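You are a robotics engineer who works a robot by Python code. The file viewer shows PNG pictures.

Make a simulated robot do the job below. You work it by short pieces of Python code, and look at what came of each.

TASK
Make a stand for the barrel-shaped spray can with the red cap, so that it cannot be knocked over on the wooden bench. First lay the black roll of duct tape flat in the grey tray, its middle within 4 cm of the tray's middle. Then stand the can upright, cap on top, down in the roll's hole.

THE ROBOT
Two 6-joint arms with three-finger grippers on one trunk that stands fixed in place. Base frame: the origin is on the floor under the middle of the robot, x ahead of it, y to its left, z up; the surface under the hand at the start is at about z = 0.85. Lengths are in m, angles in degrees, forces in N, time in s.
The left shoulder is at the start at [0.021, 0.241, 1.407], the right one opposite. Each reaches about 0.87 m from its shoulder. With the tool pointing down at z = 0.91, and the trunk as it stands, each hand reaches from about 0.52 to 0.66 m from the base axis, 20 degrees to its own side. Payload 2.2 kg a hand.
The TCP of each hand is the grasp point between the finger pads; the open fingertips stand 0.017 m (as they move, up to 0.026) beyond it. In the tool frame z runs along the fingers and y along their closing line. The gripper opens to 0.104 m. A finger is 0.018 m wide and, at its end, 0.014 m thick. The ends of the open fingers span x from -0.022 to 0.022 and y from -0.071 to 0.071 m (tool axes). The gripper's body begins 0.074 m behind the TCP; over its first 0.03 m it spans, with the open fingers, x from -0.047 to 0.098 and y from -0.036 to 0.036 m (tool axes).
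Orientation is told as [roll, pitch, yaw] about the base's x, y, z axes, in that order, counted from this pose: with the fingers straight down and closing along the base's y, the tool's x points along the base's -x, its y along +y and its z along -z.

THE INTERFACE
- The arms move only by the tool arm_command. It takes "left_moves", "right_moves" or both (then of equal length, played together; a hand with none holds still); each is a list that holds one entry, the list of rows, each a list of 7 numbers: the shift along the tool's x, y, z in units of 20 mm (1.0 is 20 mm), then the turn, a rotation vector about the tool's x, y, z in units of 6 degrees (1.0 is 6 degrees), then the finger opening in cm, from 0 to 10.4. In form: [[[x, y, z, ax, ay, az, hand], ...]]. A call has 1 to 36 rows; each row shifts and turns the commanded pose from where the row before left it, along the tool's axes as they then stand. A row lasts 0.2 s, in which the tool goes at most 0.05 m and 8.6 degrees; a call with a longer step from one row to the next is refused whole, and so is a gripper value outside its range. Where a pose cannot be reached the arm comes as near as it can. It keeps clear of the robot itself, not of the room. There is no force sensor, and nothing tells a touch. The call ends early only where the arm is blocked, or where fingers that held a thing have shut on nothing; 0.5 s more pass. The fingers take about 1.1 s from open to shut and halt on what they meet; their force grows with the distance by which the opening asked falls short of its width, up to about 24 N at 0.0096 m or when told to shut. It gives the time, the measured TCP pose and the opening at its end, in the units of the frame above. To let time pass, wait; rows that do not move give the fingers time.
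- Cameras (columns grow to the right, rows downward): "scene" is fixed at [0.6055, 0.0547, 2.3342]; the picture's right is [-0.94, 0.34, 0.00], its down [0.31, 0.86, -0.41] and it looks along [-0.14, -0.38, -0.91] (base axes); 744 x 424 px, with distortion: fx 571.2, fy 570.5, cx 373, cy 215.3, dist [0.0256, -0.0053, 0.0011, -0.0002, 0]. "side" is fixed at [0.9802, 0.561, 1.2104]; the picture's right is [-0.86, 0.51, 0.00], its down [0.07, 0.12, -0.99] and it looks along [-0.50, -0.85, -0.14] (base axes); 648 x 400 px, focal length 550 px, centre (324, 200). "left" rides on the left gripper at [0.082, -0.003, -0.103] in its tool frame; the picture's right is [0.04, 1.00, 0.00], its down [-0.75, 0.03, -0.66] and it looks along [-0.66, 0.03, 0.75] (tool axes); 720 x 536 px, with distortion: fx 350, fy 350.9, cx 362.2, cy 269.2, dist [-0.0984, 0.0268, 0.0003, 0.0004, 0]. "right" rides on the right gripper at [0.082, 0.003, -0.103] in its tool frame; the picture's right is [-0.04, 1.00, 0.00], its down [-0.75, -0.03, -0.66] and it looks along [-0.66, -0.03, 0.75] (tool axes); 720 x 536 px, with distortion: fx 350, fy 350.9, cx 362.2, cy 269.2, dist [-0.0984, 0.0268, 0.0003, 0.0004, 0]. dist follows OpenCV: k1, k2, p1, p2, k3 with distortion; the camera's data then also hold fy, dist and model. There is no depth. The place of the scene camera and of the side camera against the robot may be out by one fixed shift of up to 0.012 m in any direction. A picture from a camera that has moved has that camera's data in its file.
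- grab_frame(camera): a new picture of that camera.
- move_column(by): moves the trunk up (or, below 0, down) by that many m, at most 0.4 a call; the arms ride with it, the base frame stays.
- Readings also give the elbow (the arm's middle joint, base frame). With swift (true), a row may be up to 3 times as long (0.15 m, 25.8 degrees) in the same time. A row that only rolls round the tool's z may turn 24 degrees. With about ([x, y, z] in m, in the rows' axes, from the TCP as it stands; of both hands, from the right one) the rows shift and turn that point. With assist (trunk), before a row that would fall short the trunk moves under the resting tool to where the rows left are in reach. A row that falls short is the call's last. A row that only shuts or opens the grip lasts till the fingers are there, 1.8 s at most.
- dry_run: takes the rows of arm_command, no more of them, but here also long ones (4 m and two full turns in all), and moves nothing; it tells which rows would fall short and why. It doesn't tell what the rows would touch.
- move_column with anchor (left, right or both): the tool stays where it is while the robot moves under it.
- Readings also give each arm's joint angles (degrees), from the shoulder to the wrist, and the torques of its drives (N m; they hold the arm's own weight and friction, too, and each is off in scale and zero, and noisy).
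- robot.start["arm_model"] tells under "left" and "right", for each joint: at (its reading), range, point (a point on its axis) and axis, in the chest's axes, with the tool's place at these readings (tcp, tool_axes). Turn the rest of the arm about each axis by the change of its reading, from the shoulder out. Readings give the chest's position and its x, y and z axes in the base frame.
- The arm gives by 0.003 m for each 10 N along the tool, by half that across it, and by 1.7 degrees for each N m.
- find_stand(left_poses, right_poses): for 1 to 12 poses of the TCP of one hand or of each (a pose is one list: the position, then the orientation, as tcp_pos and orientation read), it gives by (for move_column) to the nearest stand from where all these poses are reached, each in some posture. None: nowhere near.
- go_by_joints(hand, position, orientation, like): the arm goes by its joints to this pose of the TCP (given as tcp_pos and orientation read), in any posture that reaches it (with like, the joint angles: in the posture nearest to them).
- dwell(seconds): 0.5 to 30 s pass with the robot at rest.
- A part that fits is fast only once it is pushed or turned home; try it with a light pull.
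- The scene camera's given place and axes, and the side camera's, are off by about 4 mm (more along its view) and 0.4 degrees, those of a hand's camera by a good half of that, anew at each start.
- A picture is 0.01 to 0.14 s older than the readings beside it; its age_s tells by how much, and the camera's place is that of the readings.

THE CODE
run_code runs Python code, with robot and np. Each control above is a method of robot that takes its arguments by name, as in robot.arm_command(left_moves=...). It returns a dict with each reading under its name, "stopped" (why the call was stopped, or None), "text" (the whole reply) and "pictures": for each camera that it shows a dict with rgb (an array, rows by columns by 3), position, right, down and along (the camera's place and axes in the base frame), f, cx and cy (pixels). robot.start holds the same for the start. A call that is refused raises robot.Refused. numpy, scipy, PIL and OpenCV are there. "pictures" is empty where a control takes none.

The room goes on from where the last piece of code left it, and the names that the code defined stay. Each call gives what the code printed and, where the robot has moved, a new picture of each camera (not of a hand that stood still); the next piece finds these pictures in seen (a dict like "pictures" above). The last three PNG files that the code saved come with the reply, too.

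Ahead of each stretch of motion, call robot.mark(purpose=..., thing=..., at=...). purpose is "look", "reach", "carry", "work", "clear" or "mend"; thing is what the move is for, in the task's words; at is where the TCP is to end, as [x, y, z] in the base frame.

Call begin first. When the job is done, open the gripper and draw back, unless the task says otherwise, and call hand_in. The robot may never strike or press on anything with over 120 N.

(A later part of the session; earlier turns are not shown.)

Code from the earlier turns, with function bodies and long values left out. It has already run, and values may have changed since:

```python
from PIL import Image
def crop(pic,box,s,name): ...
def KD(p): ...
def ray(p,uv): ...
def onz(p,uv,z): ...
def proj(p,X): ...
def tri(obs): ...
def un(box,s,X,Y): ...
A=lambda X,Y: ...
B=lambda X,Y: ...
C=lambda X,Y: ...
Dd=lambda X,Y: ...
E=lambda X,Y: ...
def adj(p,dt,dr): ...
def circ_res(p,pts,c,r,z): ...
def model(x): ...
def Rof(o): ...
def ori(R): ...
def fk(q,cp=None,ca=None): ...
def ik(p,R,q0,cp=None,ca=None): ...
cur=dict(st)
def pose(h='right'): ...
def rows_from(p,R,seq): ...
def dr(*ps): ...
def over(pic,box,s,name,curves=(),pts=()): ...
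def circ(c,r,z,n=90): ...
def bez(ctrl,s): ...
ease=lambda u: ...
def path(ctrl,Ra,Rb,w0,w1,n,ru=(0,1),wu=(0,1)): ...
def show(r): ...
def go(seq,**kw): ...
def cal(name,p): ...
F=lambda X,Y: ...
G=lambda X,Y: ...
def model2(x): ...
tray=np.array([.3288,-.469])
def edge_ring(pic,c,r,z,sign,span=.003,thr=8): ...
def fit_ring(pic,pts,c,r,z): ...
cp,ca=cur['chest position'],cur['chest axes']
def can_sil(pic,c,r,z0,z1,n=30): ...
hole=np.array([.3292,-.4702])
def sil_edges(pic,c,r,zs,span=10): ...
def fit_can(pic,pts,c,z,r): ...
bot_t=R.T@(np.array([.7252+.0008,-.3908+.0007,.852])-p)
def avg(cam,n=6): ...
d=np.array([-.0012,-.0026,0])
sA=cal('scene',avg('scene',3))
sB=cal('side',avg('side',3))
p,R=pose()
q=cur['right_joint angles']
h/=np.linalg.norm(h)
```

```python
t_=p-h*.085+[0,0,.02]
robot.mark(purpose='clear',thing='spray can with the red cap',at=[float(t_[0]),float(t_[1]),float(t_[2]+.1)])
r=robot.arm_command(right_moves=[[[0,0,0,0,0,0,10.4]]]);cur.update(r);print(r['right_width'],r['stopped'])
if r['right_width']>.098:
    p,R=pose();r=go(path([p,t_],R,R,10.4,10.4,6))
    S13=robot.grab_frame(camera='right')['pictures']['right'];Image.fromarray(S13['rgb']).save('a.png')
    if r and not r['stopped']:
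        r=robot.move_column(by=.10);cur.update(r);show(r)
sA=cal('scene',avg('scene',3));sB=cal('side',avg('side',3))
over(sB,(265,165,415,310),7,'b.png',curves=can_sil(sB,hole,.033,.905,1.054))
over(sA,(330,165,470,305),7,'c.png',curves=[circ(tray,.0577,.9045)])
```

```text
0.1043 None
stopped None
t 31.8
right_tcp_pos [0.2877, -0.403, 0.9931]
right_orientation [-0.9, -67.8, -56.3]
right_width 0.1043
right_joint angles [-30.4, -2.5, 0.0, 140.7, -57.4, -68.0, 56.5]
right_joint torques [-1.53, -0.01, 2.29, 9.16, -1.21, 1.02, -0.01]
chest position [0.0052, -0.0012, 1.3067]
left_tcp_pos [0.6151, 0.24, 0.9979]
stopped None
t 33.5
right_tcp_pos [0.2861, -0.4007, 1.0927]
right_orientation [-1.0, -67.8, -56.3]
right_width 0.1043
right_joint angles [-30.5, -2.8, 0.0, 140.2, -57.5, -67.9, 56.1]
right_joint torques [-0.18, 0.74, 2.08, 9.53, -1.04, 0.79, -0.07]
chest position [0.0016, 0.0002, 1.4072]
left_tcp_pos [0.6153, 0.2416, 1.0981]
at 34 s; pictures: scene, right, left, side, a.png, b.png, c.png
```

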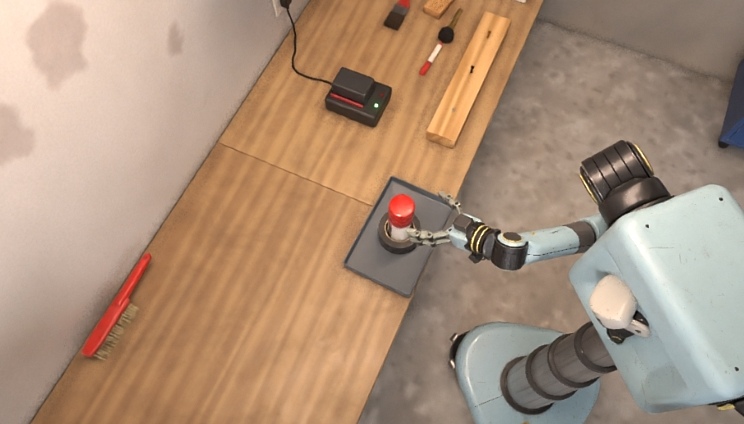

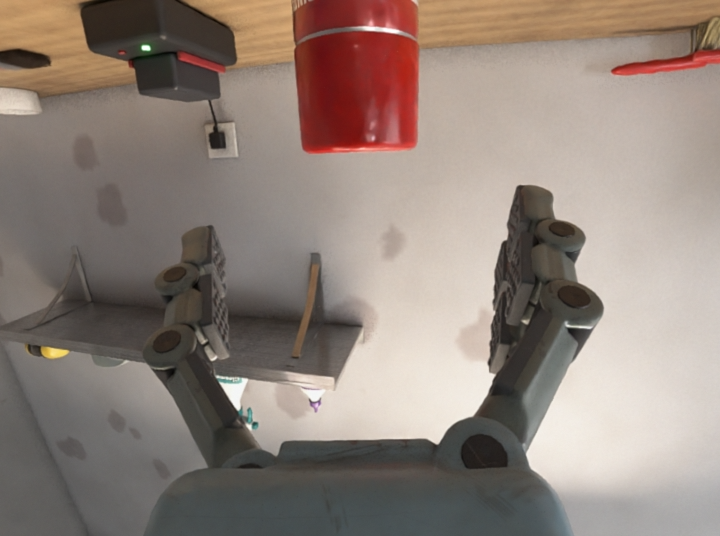

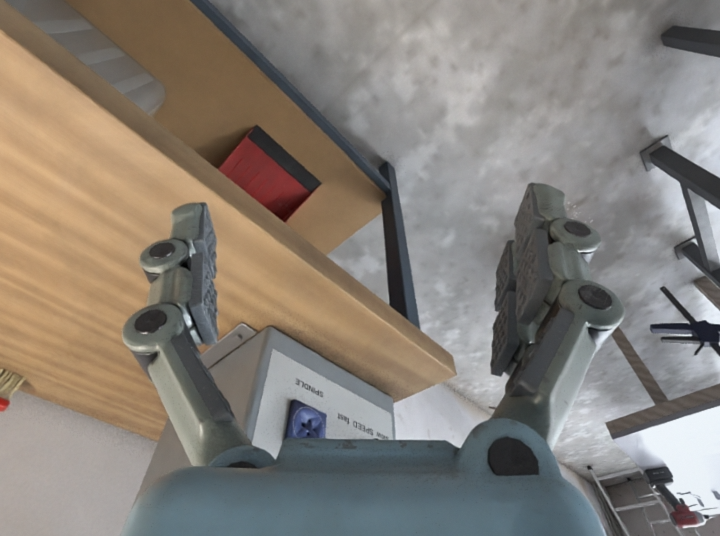

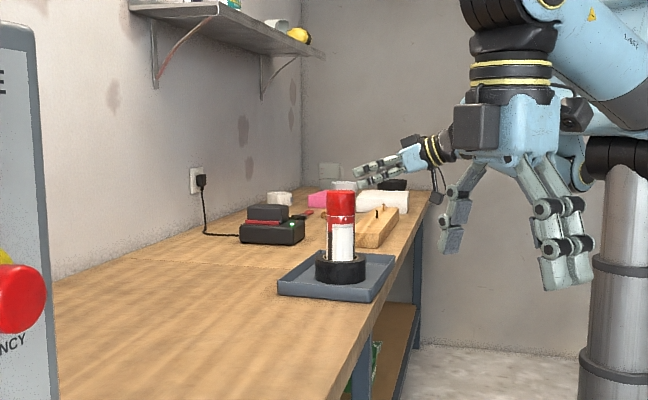

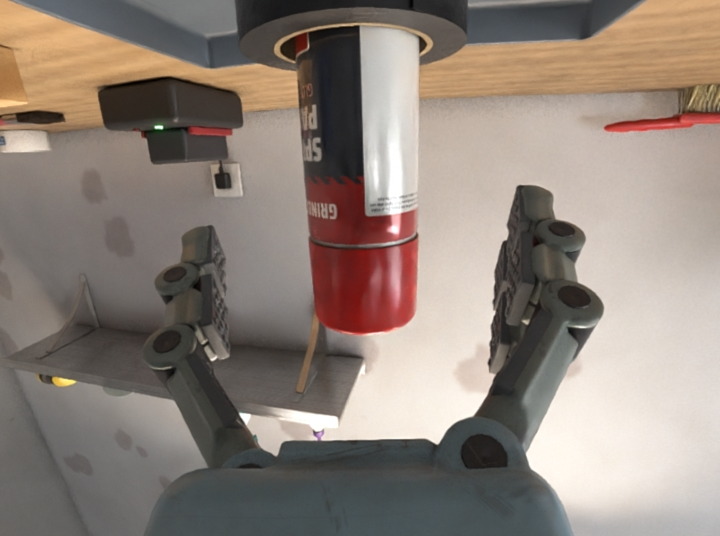

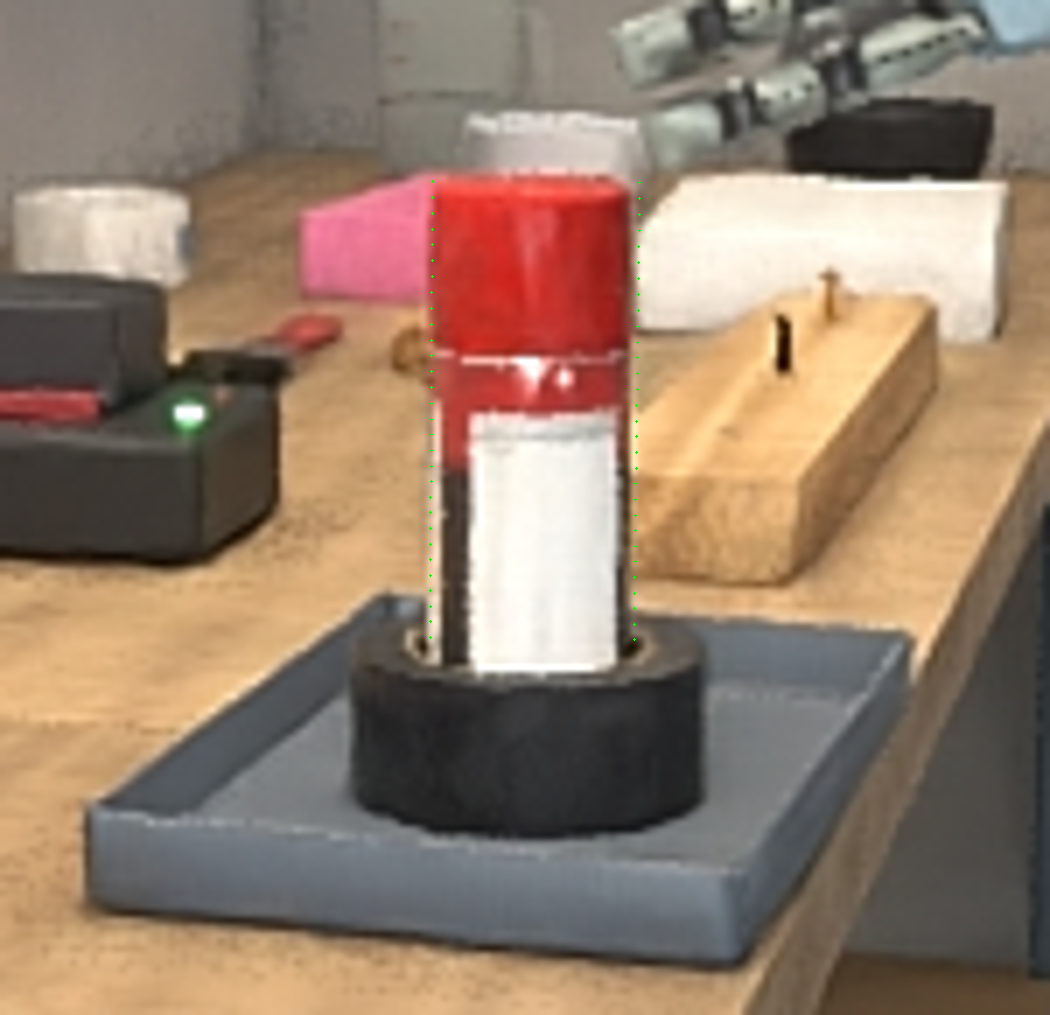

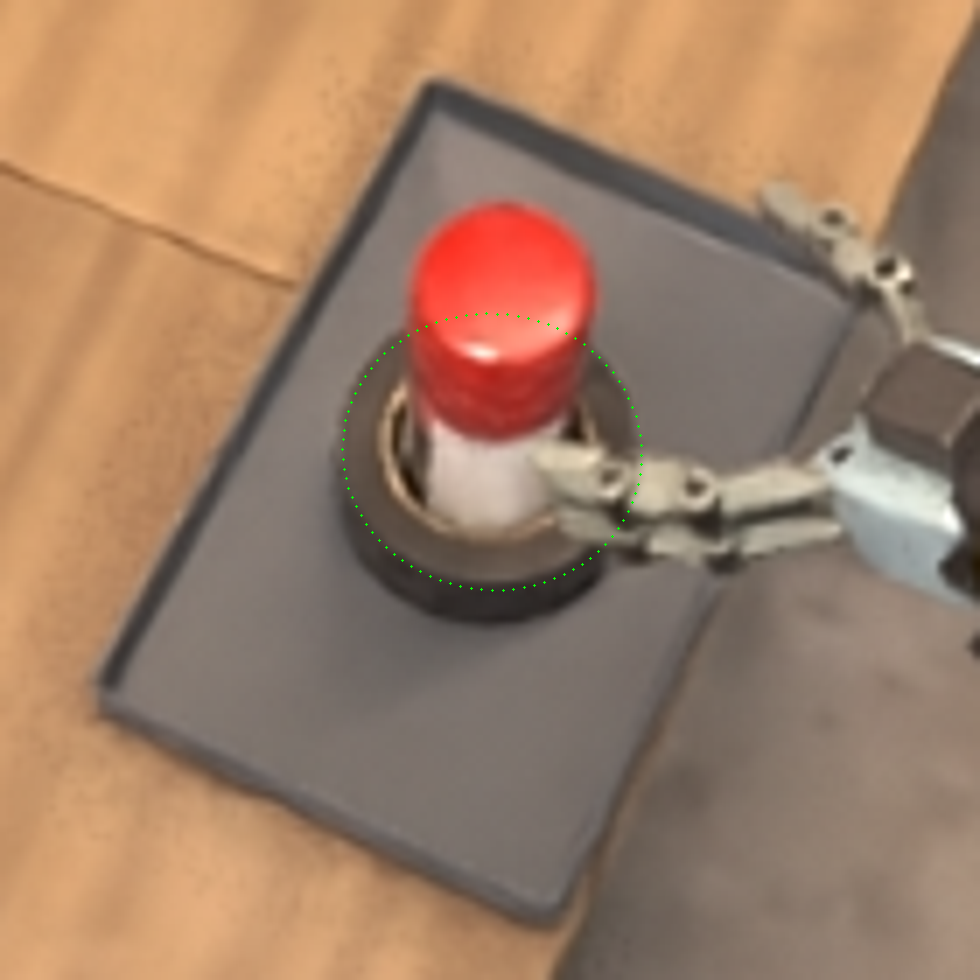

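Request:
hand_in()

```text
Handed in.
```

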